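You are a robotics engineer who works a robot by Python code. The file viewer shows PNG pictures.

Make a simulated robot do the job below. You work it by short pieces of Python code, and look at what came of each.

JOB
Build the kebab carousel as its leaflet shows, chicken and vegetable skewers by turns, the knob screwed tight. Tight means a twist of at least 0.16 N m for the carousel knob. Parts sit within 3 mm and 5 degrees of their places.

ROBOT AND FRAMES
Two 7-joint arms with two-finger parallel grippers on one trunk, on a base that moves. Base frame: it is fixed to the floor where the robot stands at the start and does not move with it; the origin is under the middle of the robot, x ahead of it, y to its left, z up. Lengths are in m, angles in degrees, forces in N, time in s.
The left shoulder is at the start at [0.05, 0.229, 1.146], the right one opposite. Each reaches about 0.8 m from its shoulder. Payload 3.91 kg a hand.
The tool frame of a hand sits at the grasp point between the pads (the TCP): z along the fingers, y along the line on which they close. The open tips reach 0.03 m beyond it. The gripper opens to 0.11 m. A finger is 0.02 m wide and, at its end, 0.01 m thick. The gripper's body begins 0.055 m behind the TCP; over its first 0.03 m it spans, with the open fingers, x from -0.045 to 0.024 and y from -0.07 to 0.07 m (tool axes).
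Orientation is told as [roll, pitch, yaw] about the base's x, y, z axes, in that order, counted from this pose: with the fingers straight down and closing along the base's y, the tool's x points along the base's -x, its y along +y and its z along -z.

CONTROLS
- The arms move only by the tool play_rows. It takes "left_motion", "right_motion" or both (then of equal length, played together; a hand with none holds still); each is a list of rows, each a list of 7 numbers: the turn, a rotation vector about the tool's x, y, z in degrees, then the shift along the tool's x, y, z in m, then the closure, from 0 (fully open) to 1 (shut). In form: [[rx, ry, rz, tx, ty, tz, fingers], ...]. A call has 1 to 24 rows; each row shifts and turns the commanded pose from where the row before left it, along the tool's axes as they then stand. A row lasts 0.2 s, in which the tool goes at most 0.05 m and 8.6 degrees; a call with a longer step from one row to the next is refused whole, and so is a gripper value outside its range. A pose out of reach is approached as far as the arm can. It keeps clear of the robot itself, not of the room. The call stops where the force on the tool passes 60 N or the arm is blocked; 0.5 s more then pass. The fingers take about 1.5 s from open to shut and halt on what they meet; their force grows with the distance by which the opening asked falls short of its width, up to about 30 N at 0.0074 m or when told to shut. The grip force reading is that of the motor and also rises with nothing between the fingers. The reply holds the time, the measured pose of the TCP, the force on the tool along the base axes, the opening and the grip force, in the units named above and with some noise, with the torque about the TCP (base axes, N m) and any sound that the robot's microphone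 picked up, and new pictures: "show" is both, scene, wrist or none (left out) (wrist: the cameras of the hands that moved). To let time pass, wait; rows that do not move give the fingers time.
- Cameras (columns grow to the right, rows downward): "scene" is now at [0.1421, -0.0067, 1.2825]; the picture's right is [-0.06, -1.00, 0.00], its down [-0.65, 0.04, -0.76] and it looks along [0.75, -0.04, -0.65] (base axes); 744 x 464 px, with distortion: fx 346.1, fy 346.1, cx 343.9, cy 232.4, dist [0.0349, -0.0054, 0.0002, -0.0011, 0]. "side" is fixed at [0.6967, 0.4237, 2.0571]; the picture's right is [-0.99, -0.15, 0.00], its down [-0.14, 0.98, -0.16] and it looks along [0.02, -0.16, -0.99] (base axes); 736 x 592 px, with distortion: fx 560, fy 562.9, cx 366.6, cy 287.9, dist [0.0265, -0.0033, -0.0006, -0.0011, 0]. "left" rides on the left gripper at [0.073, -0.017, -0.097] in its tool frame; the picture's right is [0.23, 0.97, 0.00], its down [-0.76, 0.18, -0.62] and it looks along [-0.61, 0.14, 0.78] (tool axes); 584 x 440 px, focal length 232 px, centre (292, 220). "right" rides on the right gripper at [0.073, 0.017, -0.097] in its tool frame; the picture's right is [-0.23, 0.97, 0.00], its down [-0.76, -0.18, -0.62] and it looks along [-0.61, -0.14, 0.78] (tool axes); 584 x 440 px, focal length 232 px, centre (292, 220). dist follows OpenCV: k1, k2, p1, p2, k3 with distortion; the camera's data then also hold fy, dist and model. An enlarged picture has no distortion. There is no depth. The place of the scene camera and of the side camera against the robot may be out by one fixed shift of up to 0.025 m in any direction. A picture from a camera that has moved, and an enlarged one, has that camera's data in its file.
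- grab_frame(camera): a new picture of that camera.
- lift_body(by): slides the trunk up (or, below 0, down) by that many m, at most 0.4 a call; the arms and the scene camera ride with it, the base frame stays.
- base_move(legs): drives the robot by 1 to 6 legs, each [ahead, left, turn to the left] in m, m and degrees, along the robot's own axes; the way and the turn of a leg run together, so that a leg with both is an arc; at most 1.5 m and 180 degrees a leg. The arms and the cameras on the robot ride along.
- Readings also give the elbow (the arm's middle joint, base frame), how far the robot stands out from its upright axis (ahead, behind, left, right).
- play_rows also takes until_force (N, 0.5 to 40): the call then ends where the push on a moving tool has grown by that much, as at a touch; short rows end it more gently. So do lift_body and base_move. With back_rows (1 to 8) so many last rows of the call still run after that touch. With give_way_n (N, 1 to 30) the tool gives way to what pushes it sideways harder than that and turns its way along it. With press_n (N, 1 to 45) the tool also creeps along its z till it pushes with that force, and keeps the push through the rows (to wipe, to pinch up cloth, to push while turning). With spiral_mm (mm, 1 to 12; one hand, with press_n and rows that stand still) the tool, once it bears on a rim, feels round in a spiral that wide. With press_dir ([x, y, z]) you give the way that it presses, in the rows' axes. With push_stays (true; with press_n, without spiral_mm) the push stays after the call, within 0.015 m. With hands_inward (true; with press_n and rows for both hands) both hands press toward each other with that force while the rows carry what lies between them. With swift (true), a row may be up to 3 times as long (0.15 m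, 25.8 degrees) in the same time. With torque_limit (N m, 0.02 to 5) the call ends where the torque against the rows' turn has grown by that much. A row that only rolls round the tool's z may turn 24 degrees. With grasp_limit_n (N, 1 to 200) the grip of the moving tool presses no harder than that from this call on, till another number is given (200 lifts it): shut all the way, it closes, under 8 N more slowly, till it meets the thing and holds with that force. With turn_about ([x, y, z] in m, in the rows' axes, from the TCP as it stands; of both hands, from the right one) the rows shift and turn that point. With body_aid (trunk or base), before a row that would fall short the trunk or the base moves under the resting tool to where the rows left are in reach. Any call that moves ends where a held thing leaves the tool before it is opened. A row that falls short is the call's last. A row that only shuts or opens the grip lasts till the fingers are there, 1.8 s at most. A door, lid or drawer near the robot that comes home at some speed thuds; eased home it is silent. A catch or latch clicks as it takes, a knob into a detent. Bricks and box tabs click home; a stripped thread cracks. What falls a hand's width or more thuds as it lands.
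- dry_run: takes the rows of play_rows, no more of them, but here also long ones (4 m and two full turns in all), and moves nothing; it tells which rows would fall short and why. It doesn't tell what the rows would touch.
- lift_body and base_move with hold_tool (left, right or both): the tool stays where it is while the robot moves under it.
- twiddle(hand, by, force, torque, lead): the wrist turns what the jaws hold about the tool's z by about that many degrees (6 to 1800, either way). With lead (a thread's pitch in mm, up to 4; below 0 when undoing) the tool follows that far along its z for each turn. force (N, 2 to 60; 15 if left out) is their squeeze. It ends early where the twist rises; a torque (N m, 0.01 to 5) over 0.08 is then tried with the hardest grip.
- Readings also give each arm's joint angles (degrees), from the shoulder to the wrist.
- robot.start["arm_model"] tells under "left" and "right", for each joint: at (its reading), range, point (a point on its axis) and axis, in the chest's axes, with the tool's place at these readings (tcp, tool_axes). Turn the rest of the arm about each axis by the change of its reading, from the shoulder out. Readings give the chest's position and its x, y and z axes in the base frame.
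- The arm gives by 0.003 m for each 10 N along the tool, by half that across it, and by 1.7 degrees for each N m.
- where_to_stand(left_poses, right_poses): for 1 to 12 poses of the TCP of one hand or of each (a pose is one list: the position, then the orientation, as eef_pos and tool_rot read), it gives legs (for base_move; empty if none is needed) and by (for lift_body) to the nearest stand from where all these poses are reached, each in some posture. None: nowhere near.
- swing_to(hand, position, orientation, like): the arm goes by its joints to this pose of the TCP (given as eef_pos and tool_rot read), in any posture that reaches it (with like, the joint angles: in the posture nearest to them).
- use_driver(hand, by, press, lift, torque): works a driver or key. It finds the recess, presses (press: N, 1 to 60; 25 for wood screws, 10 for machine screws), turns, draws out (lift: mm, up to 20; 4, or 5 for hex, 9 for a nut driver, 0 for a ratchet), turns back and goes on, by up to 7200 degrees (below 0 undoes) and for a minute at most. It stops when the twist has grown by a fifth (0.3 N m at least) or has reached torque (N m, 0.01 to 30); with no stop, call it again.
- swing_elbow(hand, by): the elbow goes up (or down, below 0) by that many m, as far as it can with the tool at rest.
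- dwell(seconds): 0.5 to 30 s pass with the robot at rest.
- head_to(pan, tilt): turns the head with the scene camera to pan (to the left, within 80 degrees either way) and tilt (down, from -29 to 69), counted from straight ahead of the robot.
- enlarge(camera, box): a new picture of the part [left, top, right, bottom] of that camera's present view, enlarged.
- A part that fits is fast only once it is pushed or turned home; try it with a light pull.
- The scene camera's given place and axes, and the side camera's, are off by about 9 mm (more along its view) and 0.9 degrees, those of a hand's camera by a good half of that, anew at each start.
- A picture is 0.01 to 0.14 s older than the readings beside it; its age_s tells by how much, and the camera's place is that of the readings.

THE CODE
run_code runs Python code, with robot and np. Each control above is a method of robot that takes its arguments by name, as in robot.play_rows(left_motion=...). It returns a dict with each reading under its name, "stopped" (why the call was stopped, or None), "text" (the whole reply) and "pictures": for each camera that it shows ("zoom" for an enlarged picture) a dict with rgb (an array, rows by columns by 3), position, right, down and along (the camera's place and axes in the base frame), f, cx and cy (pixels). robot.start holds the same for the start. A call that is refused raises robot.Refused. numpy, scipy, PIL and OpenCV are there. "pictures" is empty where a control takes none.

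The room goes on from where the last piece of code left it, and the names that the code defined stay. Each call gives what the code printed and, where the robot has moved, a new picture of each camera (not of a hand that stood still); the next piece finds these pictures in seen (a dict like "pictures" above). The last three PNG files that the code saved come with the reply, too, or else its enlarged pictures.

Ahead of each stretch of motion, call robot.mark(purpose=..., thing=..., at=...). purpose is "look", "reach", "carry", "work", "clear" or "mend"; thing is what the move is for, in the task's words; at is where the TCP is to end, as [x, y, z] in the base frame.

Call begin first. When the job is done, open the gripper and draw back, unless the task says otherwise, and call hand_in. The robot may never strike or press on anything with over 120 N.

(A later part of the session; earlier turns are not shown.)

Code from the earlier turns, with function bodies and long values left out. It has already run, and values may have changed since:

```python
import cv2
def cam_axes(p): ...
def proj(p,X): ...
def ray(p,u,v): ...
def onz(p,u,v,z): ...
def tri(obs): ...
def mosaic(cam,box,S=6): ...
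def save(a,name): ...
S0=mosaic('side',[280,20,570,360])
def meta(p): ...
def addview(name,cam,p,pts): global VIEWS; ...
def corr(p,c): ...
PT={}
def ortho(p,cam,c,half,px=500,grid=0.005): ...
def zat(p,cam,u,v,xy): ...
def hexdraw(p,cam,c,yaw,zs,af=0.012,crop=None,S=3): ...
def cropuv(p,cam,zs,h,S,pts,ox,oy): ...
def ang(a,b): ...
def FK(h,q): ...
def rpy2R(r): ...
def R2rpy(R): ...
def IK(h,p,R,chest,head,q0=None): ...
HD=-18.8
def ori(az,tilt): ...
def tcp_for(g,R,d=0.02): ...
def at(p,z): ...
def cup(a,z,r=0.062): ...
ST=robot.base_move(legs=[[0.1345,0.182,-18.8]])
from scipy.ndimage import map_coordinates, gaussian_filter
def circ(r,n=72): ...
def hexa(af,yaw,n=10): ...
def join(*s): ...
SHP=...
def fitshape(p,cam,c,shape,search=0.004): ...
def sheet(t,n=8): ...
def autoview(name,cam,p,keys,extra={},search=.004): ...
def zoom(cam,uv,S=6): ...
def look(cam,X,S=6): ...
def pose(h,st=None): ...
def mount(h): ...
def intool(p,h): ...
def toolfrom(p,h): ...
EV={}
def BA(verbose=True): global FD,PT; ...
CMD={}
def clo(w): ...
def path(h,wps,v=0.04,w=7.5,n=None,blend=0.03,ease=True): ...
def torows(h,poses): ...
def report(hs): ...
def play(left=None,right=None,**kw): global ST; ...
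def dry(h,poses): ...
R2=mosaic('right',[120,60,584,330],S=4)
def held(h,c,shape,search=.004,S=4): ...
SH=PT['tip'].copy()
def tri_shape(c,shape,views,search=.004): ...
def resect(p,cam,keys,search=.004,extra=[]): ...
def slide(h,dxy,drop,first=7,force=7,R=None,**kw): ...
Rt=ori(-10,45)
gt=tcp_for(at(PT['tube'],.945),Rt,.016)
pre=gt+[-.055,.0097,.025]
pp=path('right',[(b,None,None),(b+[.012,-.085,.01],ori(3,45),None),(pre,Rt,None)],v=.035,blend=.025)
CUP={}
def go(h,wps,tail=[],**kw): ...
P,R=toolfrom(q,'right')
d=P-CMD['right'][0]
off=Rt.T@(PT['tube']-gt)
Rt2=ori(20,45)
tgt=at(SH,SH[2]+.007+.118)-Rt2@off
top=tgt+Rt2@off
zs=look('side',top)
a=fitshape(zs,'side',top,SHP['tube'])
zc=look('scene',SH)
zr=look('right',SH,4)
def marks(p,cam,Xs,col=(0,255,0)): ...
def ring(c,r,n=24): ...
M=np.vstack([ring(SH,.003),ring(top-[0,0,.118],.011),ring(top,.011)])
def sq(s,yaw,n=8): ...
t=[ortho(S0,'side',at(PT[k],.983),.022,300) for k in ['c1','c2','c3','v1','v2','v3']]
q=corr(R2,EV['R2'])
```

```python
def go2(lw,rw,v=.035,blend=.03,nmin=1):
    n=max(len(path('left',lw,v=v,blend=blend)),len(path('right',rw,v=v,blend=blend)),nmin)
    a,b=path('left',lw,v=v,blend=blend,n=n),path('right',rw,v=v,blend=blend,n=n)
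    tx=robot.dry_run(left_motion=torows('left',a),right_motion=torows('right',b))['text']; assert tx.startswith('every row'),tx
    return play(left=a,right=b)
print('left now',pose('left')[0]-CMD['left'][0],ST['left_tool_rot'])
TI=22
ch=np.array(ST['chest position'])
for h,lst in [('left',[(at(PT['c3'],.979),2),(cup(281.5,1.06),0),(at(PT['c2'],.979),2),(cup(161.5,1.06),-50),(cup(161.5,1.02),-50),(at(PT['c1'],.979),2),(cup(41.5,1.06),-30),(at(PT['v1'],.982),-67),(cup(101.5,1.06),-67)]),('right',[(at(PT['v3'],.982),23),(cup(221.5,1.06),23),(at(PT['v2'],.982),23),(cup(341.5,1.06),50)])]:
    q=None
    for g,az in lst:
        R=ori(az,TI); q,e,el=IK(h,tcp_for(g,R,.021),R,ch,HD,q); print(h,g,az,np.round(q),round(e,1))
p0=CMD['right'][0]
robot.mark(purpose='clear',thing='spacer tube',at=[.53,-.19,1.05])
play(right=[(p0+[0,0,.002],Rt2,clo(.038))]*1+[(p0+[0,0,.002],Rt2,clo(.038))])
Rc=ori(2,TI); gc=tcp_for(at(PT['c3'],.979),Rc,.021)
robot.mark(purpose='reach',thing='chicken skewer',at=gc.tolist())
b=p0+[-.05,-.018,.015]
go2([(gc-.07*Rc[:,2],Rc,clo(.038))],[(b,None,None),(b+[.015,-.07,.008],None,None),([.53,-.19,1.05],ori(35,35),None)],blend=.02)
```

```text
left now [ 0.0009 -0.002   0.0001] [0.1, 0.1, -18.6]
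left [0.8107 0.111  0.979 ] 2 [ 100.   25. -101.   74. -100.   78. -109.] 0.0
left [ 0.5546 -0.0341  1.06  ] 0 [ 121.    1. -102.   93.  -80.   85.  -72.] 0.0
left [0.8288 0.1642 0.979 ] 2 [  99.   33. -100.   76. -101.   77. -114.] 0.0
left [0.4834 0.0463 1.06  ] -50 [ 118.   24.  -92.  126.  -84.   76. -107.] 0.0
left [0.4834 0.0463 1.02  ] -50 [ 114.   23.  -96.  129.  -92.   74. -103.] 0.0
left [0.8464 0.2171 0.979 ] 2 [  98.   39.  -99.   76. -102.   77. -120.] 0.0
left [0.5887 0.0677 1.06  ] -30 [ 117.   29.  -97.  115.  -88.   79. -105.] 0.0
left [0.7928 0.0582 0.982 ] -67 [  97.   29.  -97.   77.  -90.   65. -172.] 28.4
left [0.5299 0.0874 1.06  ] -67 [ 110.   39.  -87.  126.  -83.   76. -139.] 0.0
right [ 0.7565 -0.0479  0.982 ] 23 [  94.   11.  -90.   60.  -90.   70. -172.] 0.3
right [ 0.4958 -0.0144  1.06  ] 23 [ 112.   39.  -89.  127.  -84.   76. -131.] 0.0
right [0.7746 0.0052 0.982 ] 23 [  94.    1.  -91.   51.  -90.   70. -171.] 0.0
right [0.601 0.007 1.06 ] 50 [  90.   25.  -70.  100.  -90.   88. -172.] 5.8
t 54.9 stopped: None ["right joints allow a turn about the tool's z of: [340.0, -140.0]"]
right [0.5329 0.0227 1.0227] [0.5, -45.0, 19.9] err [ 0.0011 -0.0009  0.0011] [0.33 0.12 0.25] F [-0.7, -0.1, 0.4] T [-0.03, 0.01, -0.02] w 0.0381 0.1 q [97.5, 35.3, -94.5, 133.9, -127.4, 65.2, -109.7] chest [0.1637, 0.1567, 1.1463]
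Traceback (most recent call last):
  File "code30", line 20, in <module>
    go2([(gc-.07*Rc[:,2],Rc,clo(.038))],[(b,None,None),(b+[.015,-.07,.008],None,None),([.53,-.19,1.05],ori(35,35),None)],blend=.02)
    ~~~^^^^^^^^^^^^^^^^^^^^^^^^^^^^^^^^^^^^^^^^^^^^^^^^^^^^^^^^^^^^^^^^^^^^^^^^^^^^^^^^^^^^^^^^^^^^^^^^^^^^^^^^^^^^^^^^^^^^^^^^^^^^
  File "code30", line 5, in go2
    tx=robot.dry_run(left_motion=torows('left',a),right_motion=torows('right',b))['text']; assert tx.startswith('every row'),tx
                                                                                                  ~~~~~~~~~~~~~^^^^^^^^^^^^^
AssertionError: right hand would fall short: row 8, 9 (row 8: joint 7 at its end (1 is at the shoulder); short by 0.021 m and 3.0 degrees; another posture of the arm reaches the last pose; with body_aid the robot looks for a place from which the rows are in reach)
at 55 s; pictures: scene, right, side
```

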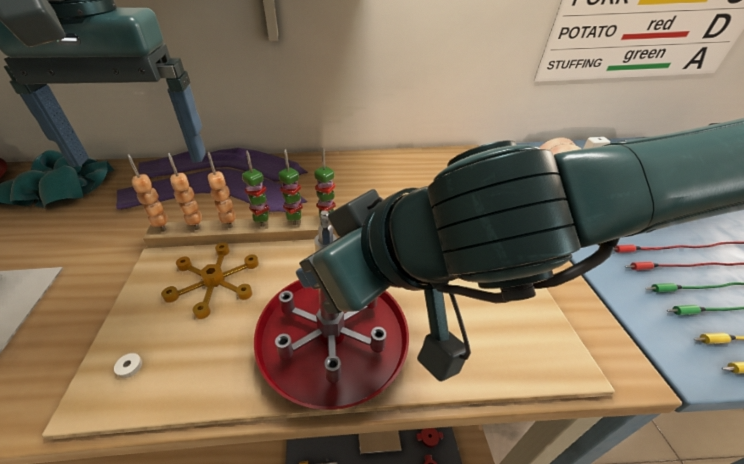

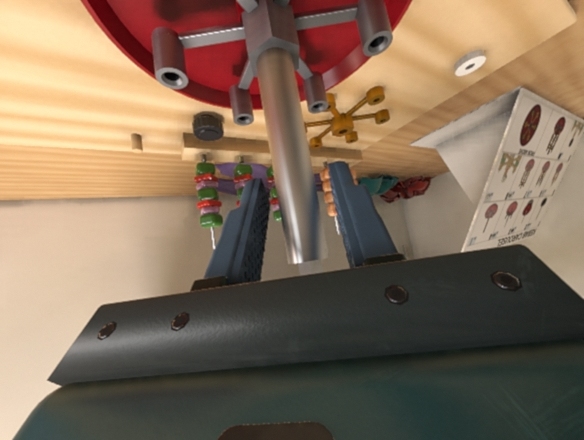

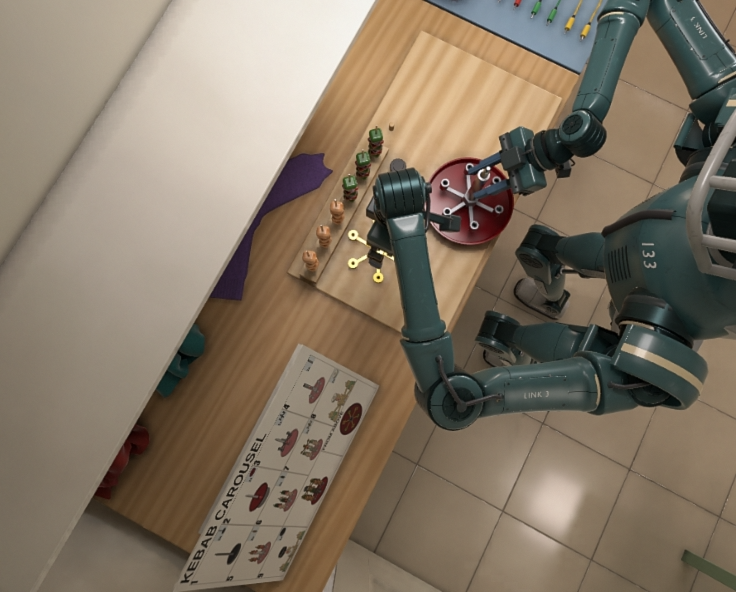

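```python
go2([(gc-.07*Rc[:,2],Rc,clo(.038))],[(b,None,None),(b+[.015,-.07,.008],None,None),([.53,-.19,1.05],ori(15,40),None)],blend=.02)
zl=mosaic('left',[60,0,440,260],S=4)
sk=['c1','c2','c3','v1','v2','v3']
save(marks(zl,'left',[at(PT[k],z) for k in sk for z in (PT[k][2],.9885,.883)]),'a.png')
print(toolfrom(zl,'left')[0]-CMD['left'][0])
zs=mosaic('side',[400,130,540,250]); zc=mosaic('scene',[100,135,440,410],S=5); zc=resect(zc,'scene',['wash','b3','b2','u101','u161','u221','u281'])
X,e,T,each=tri_shape(SH,SHP['tip'],[(zs,'side'),(zc,'scene')]); print('tip',X-SH,e)
X,e,t,each=tri_shape(at(SH,1.046),SHP['tube'],[(zs,'side'),(zc,'scene')]); print('tube',X,e); T+=t
for a in CUP:
    X,e,t,each=tri_shape(CUP[a],SHP['g1'],[(zs,'side'),(zc,'scene')]); print(a,X-CUP[a],e); T+=t
save(sheet(T,8),'o.png')
```

```text
t 57.1 stopped: None ["left joints allow a turn about the tool's z of: [60.0, -290.0]", "right joints allow a turn about the tool's z of: [320.0, -10.0]"]
left [0.7779 0.1083 1.0641] [-0.2, -21.9, 1.9] err [ 0.0013 -0.0015  0.0007] [-0.19  0.09 -0.17] F [0.3, 0.1, 0.5] T [0.0, 0.0, 0.0] w 0.0378 0.1 q [101.9, 26.4, -91.3, 77.6, -101.1, 89.1, -108.7] chest [0.1639, 0.1567, 1.1469]
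right [ 0.5328 -0.193   1.0508] [0.2, -39.9, 15.0] err [ 0.0028 -0.003   0.0008] [0.12 0.14 0.13] F [0.5, -0.3, -0.3] T [-0.05, -0.01, 0.0] w 0.0381 0.0 q [102.9, 69.9, -94.2, 124.7, -97.7, 57.0, -154.6] chest [0.1639, 0.1567, 1.1469]
[ 0.0005 -0.0017 -0.0017]
 resect scene [ 0.      0.0001 -0.0002  0.      0.0002  0.0003] rms 0.09
tip [-0.0001 -0.0001  0.    ] [0.0001, 0.0001]
tube [0.5431 0.0266 1.0454] [0.0, 0.0]
41.5 [-0.      0.     -0.0001] [0.0, 0.0]
101.5 [0. 0. 0.] [0.0, 0.0]
161.5 [ 0. -0. -0.] [0.0, 0.0]
221.5 [ 0.  0. -0.] [0.0, 0.0]
281.5 [-0. -0. -0.] [0.0, 0.0]
341.5 [-0.0004 -0.0038 -0.0051] [0.0018, 0.0018]
at 57 s; pictures: scene, right, left, side, a.png, o.png
```

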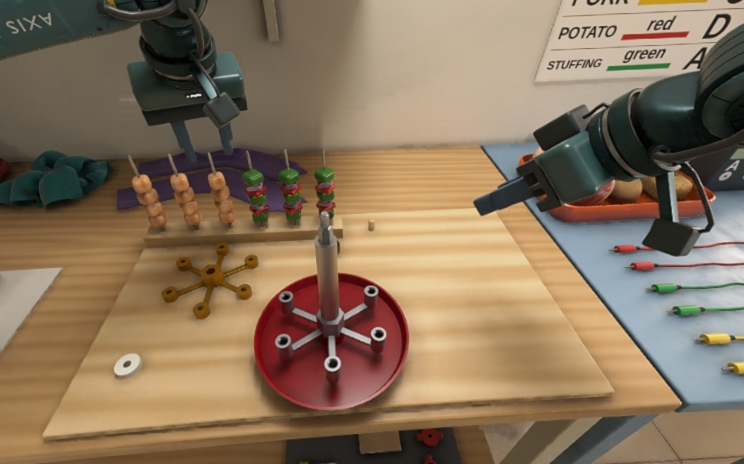

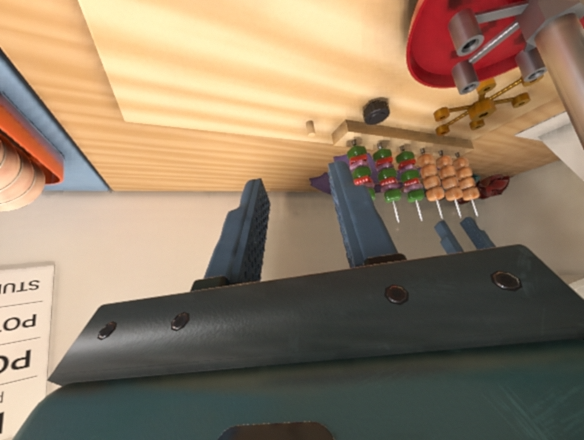

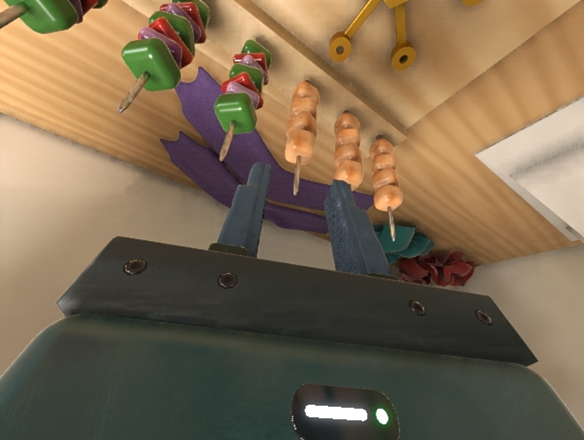

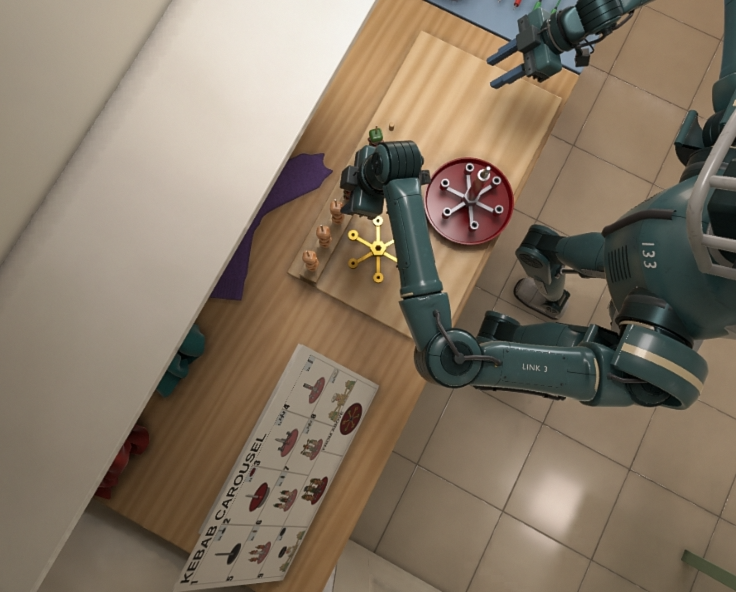

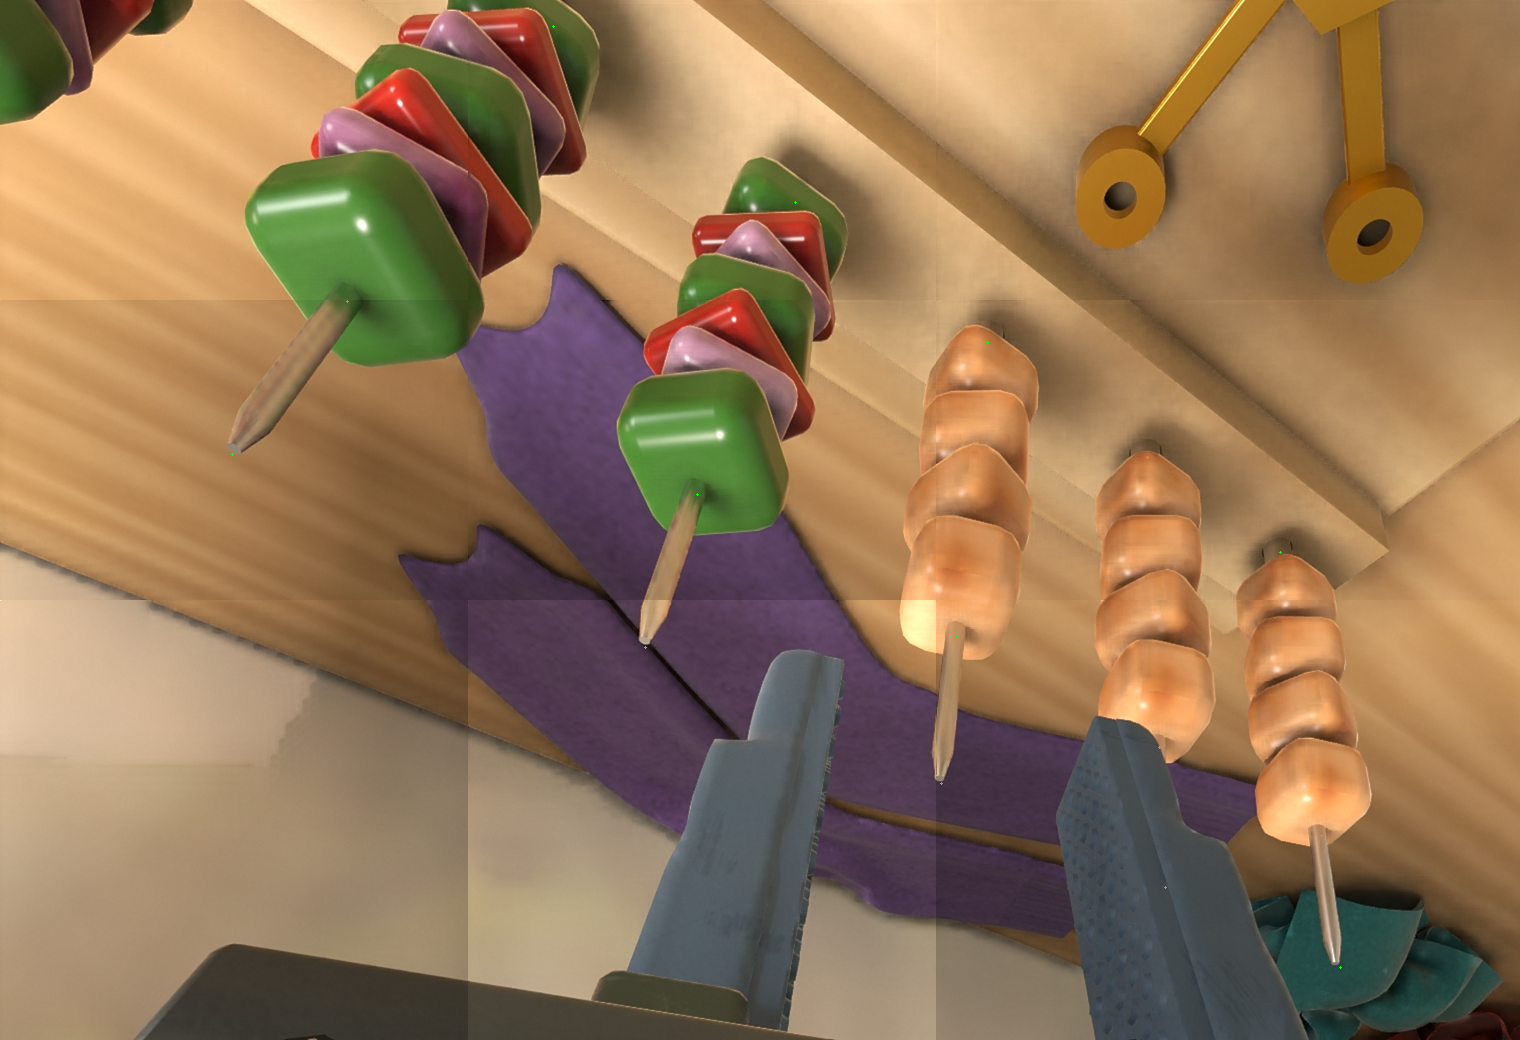

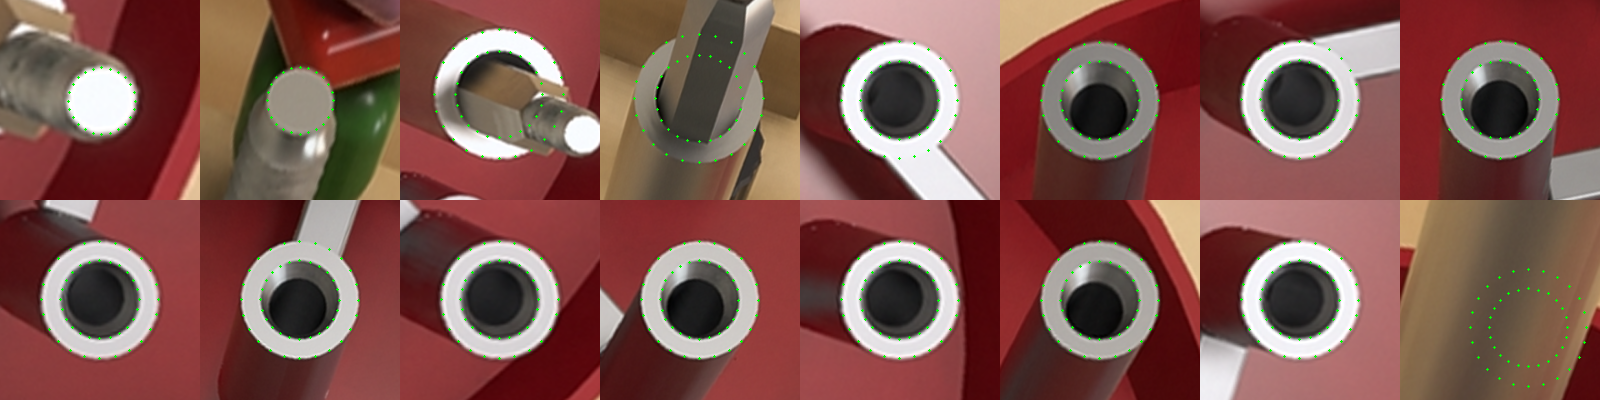

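```python
q=resect(zl,'left',['b5','b6'],extra=[(PT['v2'],(234,448)),(PT['v1'],(645,641)),(PT['c3'],(940,778)),(PT['c1'],(1335,962)),(PT['rk2'],(1389,550))])
P,R=toolfrom(q,'left'); d=P-CMD['left'][0]; print(d,R2rpy(R)); CMD['left'][0]=CMD['left'][0]+d*.8
pp=path('left',[(gc,None,None)],v=.02)+[(gc,Rc,1.0)]
play(left=pp,grasp_limit_n=15)
zc=look('scene',at(PT['c3'],.96),4); zl=look('left',at(PT['c3'],.96),2)
M=[at(PT['c3'],z) for z in (PT['c3'][2],.9885,.883)]
save(marks(zc,'scene',M),'a.png'); save(marks(zl,'left',M),'b.png')
```

```text
resect left [-0.0003  0.0008 -0.0008 -0.0017  0.0035  0.0002] rms 0.72
[ 0.0003 -0.0015 -0.0004] [  0.0776 -21.8372   1.8569]
t 59.4 stopped: None ["left joints allow a turn about the tool's z of: [60.0, -290.0]"]
left [0.8045 0.1111 0.9989] [0.2, -21.9, 2.1] err [0.0017 0.0004 0.0004] [0.18 0.11 0.17] F [-1.4, 0.4, 0.9] T [-0.06, 0.02, 0.04] w 0.0227 10.2 q [95.7, 25.4, -94.0, 72.9, -105.1, 82.3, -110.3] chest [0.1636, 0.1567, 1.1469]
at 59 s; pictures: scene, left, side, a.png, b.png
```

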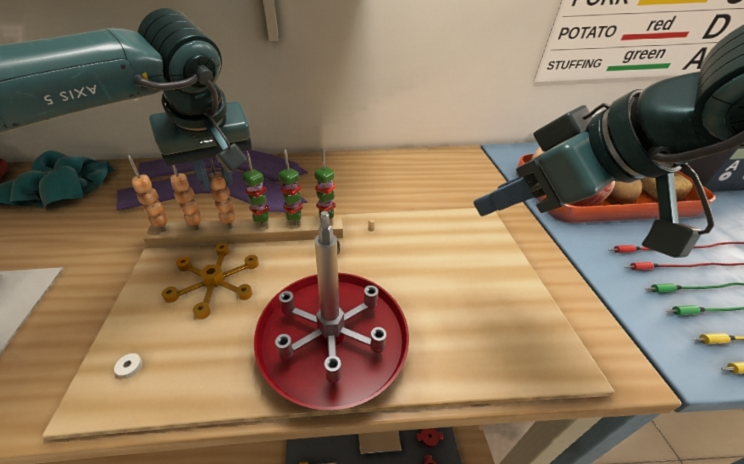

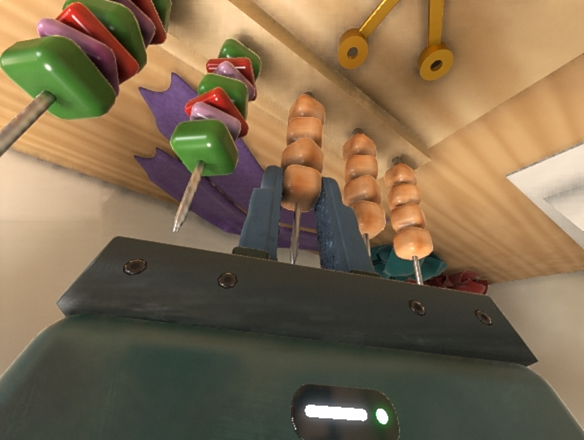

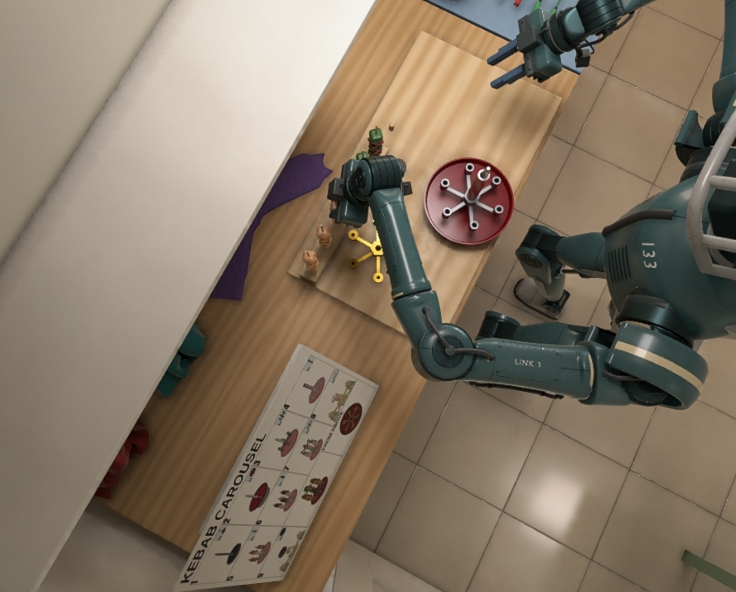

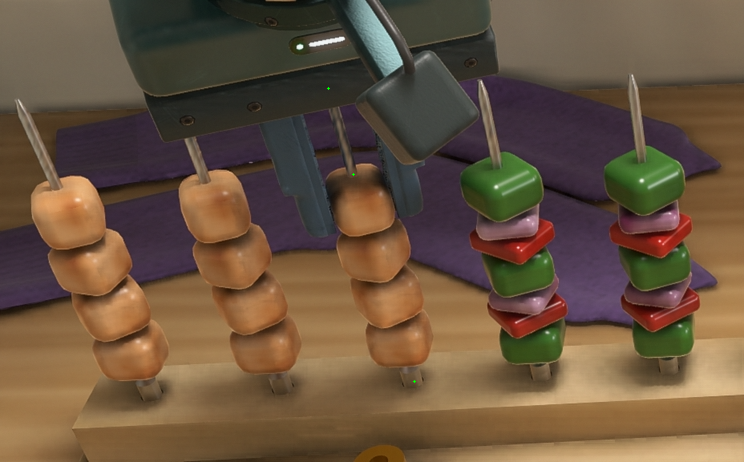

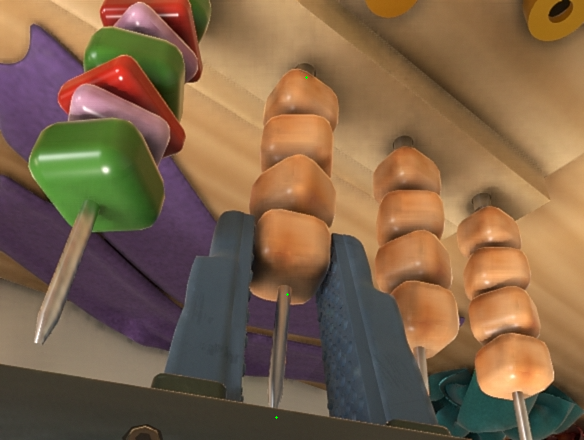

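```python
off=Rc.T@(at(PT['c3'],.861)-gc)
A=281.5; Rc2=ori(0,TI); tgt=CUP[A]+[0,0,.006]-Rc2@off
robot.mark(purpose='carry',thing='chicken skewer',at=tgt.tolist())
H=tgt[2]+.01
pp=path('left',[(gc+[0,0,.055],None,None),(at(gc+[-.06,0,0],H),None,None),(at(tgt+[.06,.006,0],H),Rc2,None),(tgt,Rc2,None)],v=.032,blend=.028)
dry('left',pp); play(left=pp)
def footviews(A,cams=('scene','left','right')):
    global FV
    FV={c:look(c,CUP[A]+[0,0,.012]) for c in cams}
    t=[]
    for c in cams:
        im=marks(FV[c],c,np.vstack([ring(CUP[A],.0085)])); o=np.zeros((462,600,3),np.uint8); x0=max(0,(im.shape[1]-600)//2); im=im[:462,x0:x0+600]; o[:im.shape[0],:im.shape[1]]=im; t.append(o)
    save(np.hstack(t),'a.png')
footviews(A)
```

```text
14 every row is in reach
t 62.6 stopped: None ["left joints allow a turn about the tool's z of: [100.0, -240.0]"]
left [ 0.5475 -0.0341  1.074 ] [-0.1, -22.2, 0.3] err [ 0.001  -0.0005  0.0029] [-0.09 -0.2   0.26] F [0.2, 0.3, -0.7] T [0.01, -0.03, -0.01] w 0.0225 14.2 q [105.6, 1.9, -87.1, 93.4, -95.2, 100.0, -71.1] chest [0.1638, 0.1566, 1.1469]
at 63 s; pictures: scene, left, side, a.png
```

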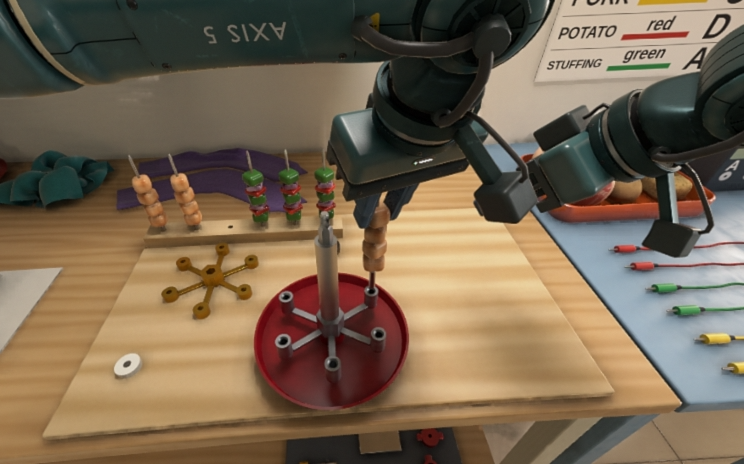

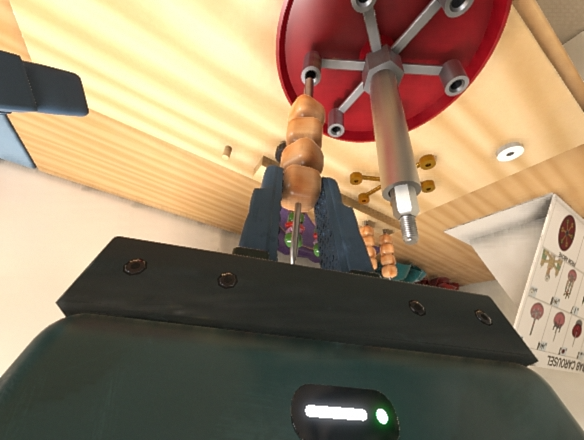

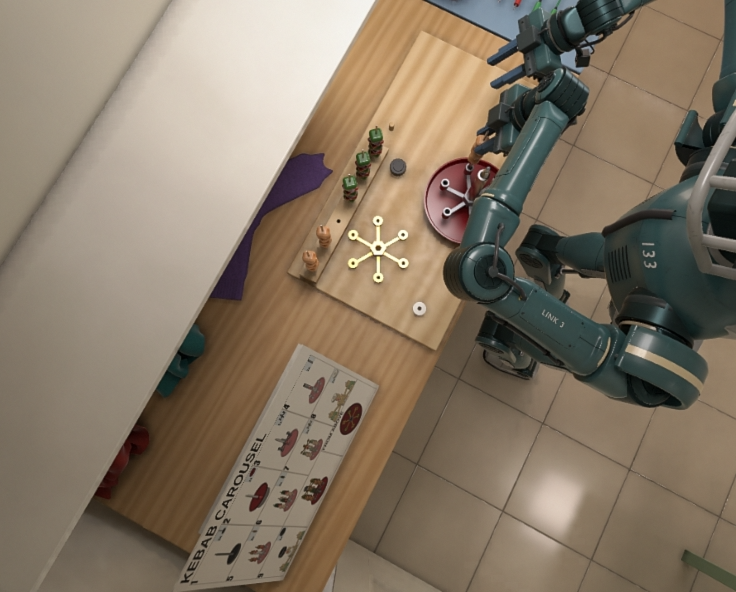

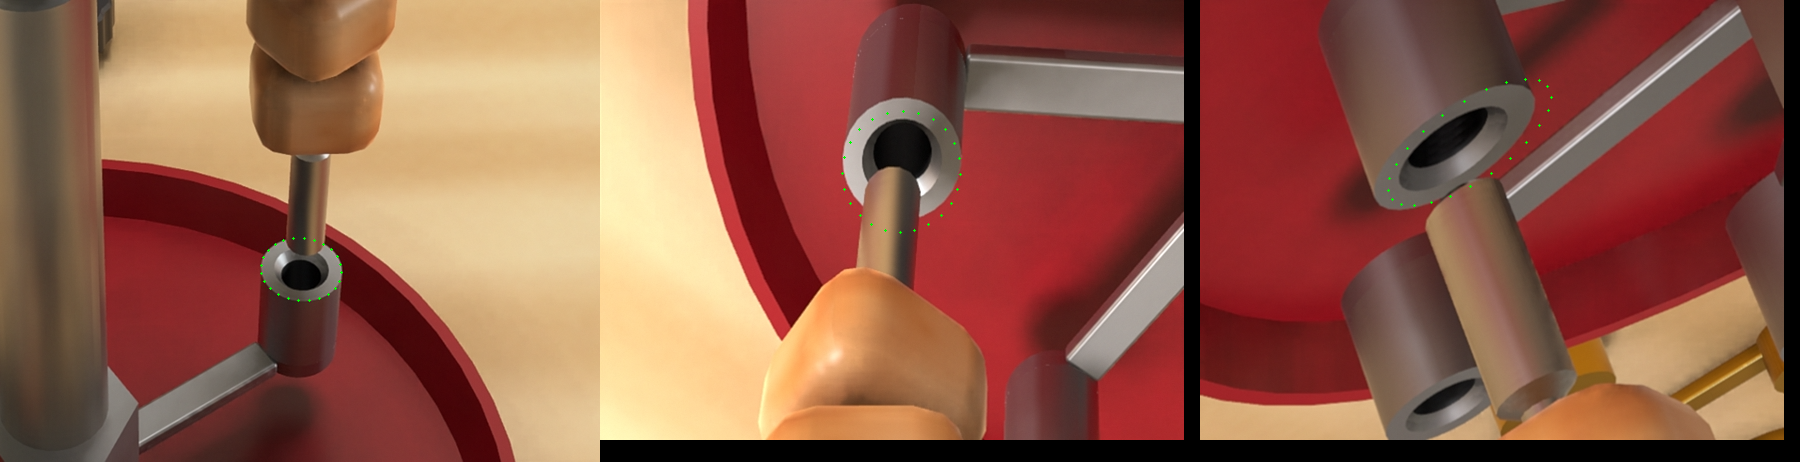

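```python
def vplane(p,cam,c,zlo,zhi,half=.012,res=.0001):
    q=corr(p,cam); d=np.array(c[:2])-q['position'][:2]; d/=np.linalg.norm(d); n=np.array([d[1],-d[0]])
    s=np.arange(-half,half+1e-9,res); z=np.arange(zhi,zlo,-res); S,Z=np.meshgrid(s,z)
    uv=proj(q,np.c_[c[0]+S.ravel()*n[0],c[1]+S.ravel()*n[1],Z.ravel()]).astype(np.float32).reshape(len(z),len(s),2)
    return cv2.remap(p['rgb'],uv[...,0],uv[...,1],cv2.INTER_CUBIC),s,z,n
def rod(views,c,z0,z1,r,show=(-.02,.012),half=.012):
    N=[];O=[];T=[]
    for p,cam in views:
        im,s,z,n=vplane(p,cam,c,z0+show[0],z1+show[1],half); m=(z>z0)&(z<z1)
        f=np.sqrt(im.astype(float)); g=np.sqrt(sum(gaussian_filter(f[...,k],(4,1.5),order=(0,1))**2 for k in range(3)))
        g=np.sqrt(g[m]).mean(0); k=int(round(r/.0001)); sc_=g[:-2*k]*g[2*k:]; i=np.argmax(sc_)+k
        N.append(n);O.append(s[i]); im=im.copy(); im[np.where(m)[0][::6],i-k]=(0,255,0); im[np.where(m)[0][::6],i+k]=(0,255,0); im[::4,len(s)//2]=(0,255,255); T.append(im)
    N=np.array(N);O=np.array(O); xy=np.linalg.solve(N.T@N+.003*np.eye(2),N.T@O)
    print(' rod offset',xy,'each',O,'res',N@xy-O,'dirs',np.round(np.degrees(np.arctan2(N[:,0],-N[:,1]))))
    return xy,T
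def foot(A,cams):
    V=[(resect(look(c,CUP[A]+[0,0,.012]),c,['u%d'%A]),c) for c in cams]
    xy,T=rod(V,CUP[A],CUP[A][2]+.016,CUP[A][2]+.026,.004,show=(-.03,.02)); save(np.hstack(T),'o.png'); return xy
xy=foot(A,('scene','left','right'))
```

```text
resect scene [-0.  0. -0. -0. -0.  0.] rms 0.0
 resect left [ 0.      0.0012  0.0007 -0.0007 -0.      0.    ] rms 0.04
 resect right [ 0.0011  0.     -0.0008  0.0002  0.0006  0.0003] rms 0.03
 rod offset [ 0.0006 -0.0008] each [0.0004 0.0009 0.0009] res [ 0. -0.  0.] dirs [-29.  11.  52.]
at 63 s; pictures: o.png
```

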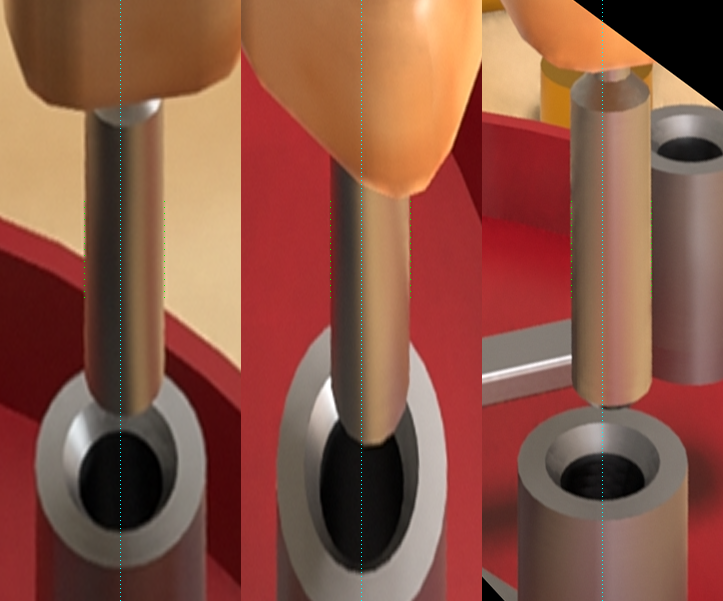

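```python
robot.mark(purpose='carry',thing='chicken skewer',at=(tgt-[0,0,.03]).tolist())
slide('left',-xy,.034,first=5,force=4)
print('foot z',(pose('left')[0]+Rc2@off)[2]-CUP[A][2])
def seat(A,cams):
    V=[(resect(look(c,CUP[A]+[0,0,.012]),c,['u%d'%A]),c) for c in cams]
    save(np.hstack([vplane(p,c,CUP[A],CUP[A][2]-.02,CUP[A][2]+.03,.02)[0] for p,c in V]),'o.png')
seat(A,('scene','left','right'))
```

```text
t 65.2 stopped: stopped in row 10 (left hand): the force on the tool changed by as much as was asked; the commanded pose now lies on the row's line, as far along as the tool got ["left joints allow a turn about the tool's z of: [100.0, -240.0]", "stopped in row 10 (left hand): the force on the tool changed by as much as was asked; the commanded pose now lies on the row's line, as far along as the tool got"]
left [ 0.5469 -0.0334  1.0419] [-0.2, -22.2, 0.3] err [ 0.001  -0.0006  0.0048] [-0.18 -0.2   0.22] F [0.8, -0.1, 1.4] T [-0.05, -0.03, -0.02] w 0.0225 14.2 q [103.0, 2.2, -89.8, 95.2, -97.8, 97.6, -69.4] chest [0.1637, 0.1567, 1.1468]
went down 0.029112817636615773 of 0.034
foot z -0.023170860945902483
 resect scene [-0.0001 -0.0001  0.      0.0001 -0.0001  0.    ] rms 0.01
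 resect left [ 0.0003  0.0012  0.0005 -0.0005  0.0001  0.0001] rms 0.04
 resect right [ 0.0024  0.0005 -0.0009  0.      0.0009  0.0006] rms 0.05
at 65 s; pictures: scene, left, side, o.png
```

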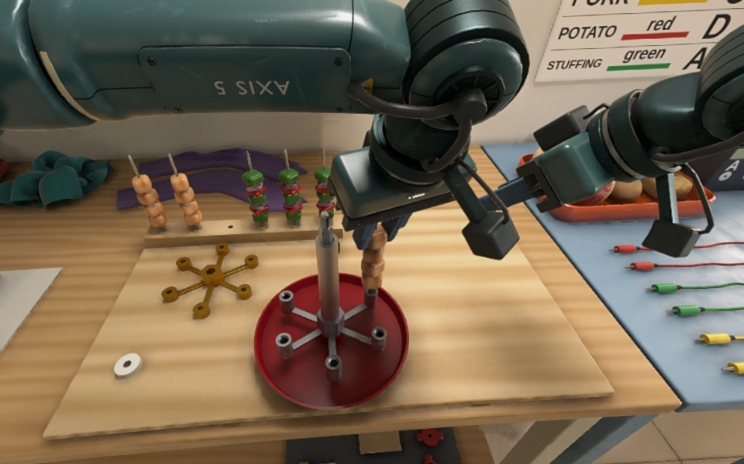

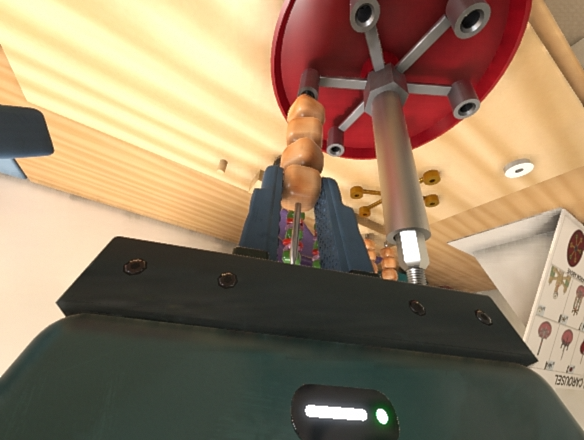

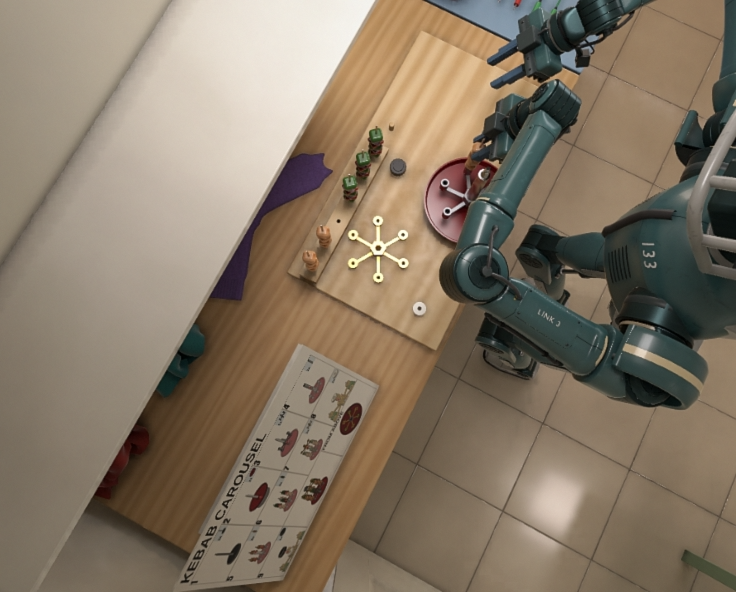

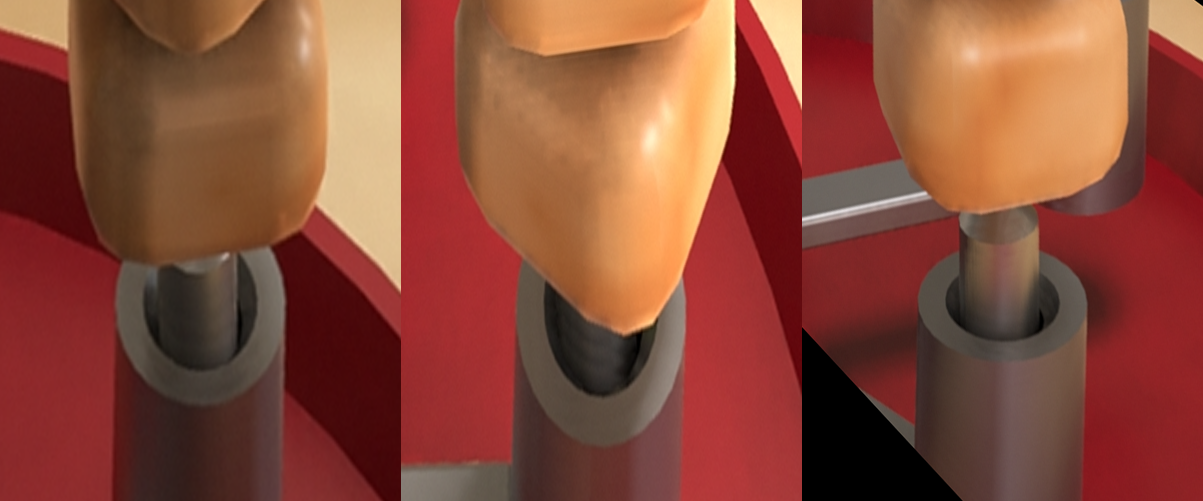

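```python
def release(h,thing,w=.038):
    p,R,_=CMD[h]; robot.mark(purpose='clear',thing=thing,at=p.tolist()); play(**{h:[(p,R,clo(w))]})
    assert ST[h+'_grip_width']>w-.006
def tipfit(k,views,ztip=None,c=None):
    c=PT[k] if c is None else c
    return rod(views,c,c[2]-.022,c[2]-.010,.002,show=(-.012,.016),half=.008)
release('left','chicken skewer')
gc=tcp_for(at(PT['c2'],.979),Rc,.021); p0=CMD['left'][0]; pre=gc-.07*Rc[:,2]
robot.mark(purpose='reach',thing='chicken skewer',at=gc.tolist())
go('left',[(p0+[.005,0,.085],None,None),(pre+[-.04,-.02,.03],Rc,None),(pre,Rc,None)],v=.035,blend=.03)
zl=resect(mosaic('left',[150,0,440,260],S=4),'left',['b5'])
zc=look('scene',PT['c2'])
xy,T=tipfit('c2',[(zl,'left'),(zc,'scene'),(look('right',PT['c2']),'right')])
print(toolfrom(zl,'left')[0]-CMD['left'][0])
c=at(CUP[281.5],1.068); xy,t=tipfit(None,[(look('scene',c),'scene'),(look('side',c),'side')],c=c)
save(np.hstack([a[:398] for a in T+t]),'o.png')
```

```text
t 65.8 stopped: None ['left_mean force: [0.21, -0.39, 0.33]', 'right_mean force: [0.21, 0.08, -0.29]', "left joints allow a turn about the tool's z of: [100.0, -240.0]"]
left [ 0.5478 -0.0332  1.043 ] [-0.2, -22.2, 0.3] err [ 0.0019 -0.0004  0.001 ] [-0.18 -0.2   0.22] F [0.0, -0.4, 0.5] T [-0.01, -0.02, 0.0] w 0.0383 0.0 q [103.0, 2.4, -89.8, 95.5, -97.8, 97.6, -69.3] chest [0.1637, 0.1567, 1.1469]
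t 69.1 stopped: None ["left joints allow a turn about the tool's z of: [60.0, -290.0]"]
left [0.7962 0.1636 1.0625] [0.0, -21.9, 1.9] err [ 0.0015  0.0006 -0.0009] [-0.   0.1 -0.1] F [0.3, -1.1, -0.6] T [-0.01, -0.02, 0.0] w 0.0383 0.1 q [102.9, 34.3, -92.9, 80.6, -100.5, 87.4, -113.3] chest [0.1637, 0.1567, 1.1463]
 resect left [ 0.0016  0.0004  0.     -0.0002  0.0006  0.0005] rms 0.07
 rod offset [0.0055 0.0011] each [-0.0004 -0.0003  0.0029] res [ 0.0002 -0.0002 -0.0001] dirs [10.  7. 42.]
[ 0.0006  0.0009 -0.0008]
 rod offset [ 0.0013 -0.0009] each [ 0.0002 -0.0015] res [-0.  0.] dirs [ -29. -108.]
at 69 s; pictures: scene, left, side, o.png
```

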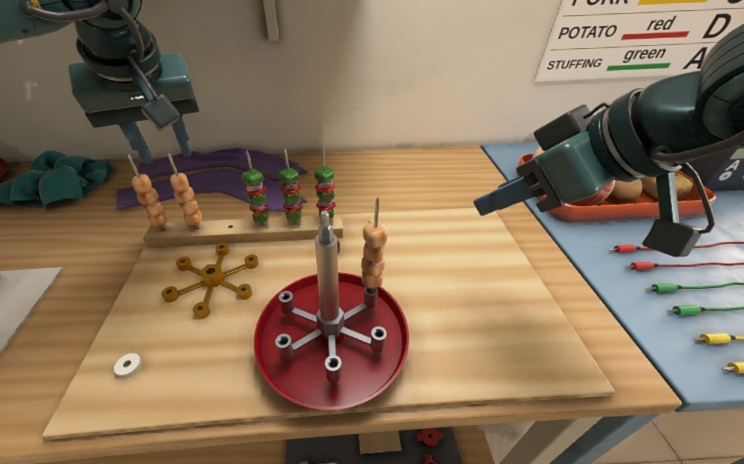

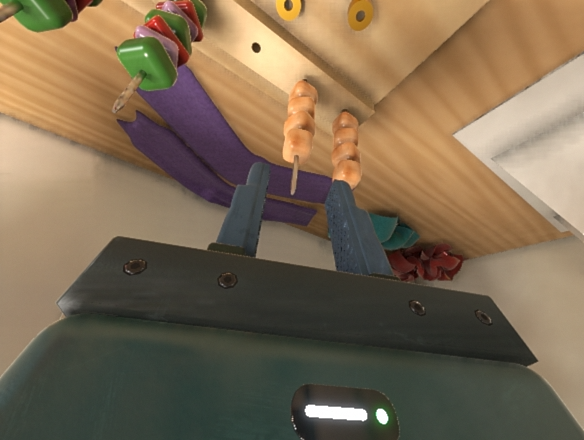

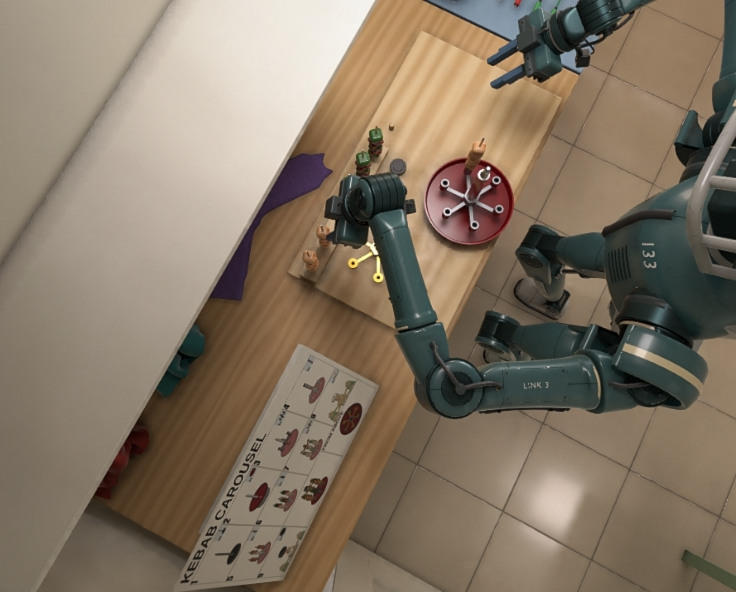

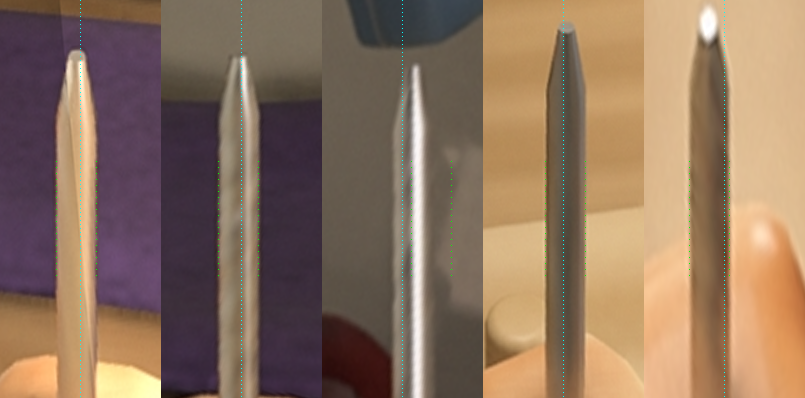

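```python
CMD['left'][0]=CMD['left'][0]+[.0008,.0002,0]
gc=gc+[0,.0004,0]
go('left',[(gc,None,None)],tail=[(gc,Rc,1.0)],v=.02)
assert .021<ST['left_grip_width']<.025
A=161.5; Rc2=ori(-60,TI); tgt=CUP[A]+[0,0,.006]-Rc2@off; H=tgt[2]+.01
robot.mark(purpose='carry',thing='chicken skewer',at=tgt.tolist())
go('left',[(gc+[0,0,.055],None,None),(at(gc+[-.06,.003,0],H),None,None),(at(tgt+[.03,.06,0],H),ori(-55,TI),None),(tgt,Rc2,None)],v=.035,blend=.028)
xy=foot(A,('scene','left'))
```

```text
t 71.6 stopped: None ["left joints allow a turn about the tool's z of: [50.0, -290.0]"]
left [0.821  0.1631 0.999 ] [0.0, -22.0, 2.0] err [ 0.0001 -0.0012  0.0005] [0. 0. 0.] F [-0.6, -0.2, 0.6] T [-0.01, 0.01, -0.01] w 0.0223 15.3 q [96.4, 33.1, -95.1, 75.9, -104.3, 80.1, -114.9] chest [0.1637, 0.1567, 1.1463]
t 75.1 stopped: None ["left joints allow a turn about the tool's z of: [50.0, -290.0]"]
left [0.479  0.0534 1.0691] [-0.2, -21.9, -59.8] err [-0.0001  0.     -0.002 ] [-0.01  0.21  0.13] F [-0.1, 0.1, -0.8] T [0.01, -0.01, -0.01] w 0.0228 14.4 q [105.9, 26.0, -82.9, 127.4, -89.4, 81.9, -117.2] chest [0.1648, 0.1567, 1.147]
 resect scene [-0.0004  0.0002 -0.0001 -0.0002 -0.0004  0.0001] rms 0.02
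 resect left [ 0.0002  0.0001  0.     -0.      0.0001  0.    ] rms 0.01
 rod offset [-0.0003  0.0008] each [-0.0007 -0.0003] res [ 0. -0.] dirs [-18. -50.]
at 75 s; pictures: scene, left, side, o.png
```

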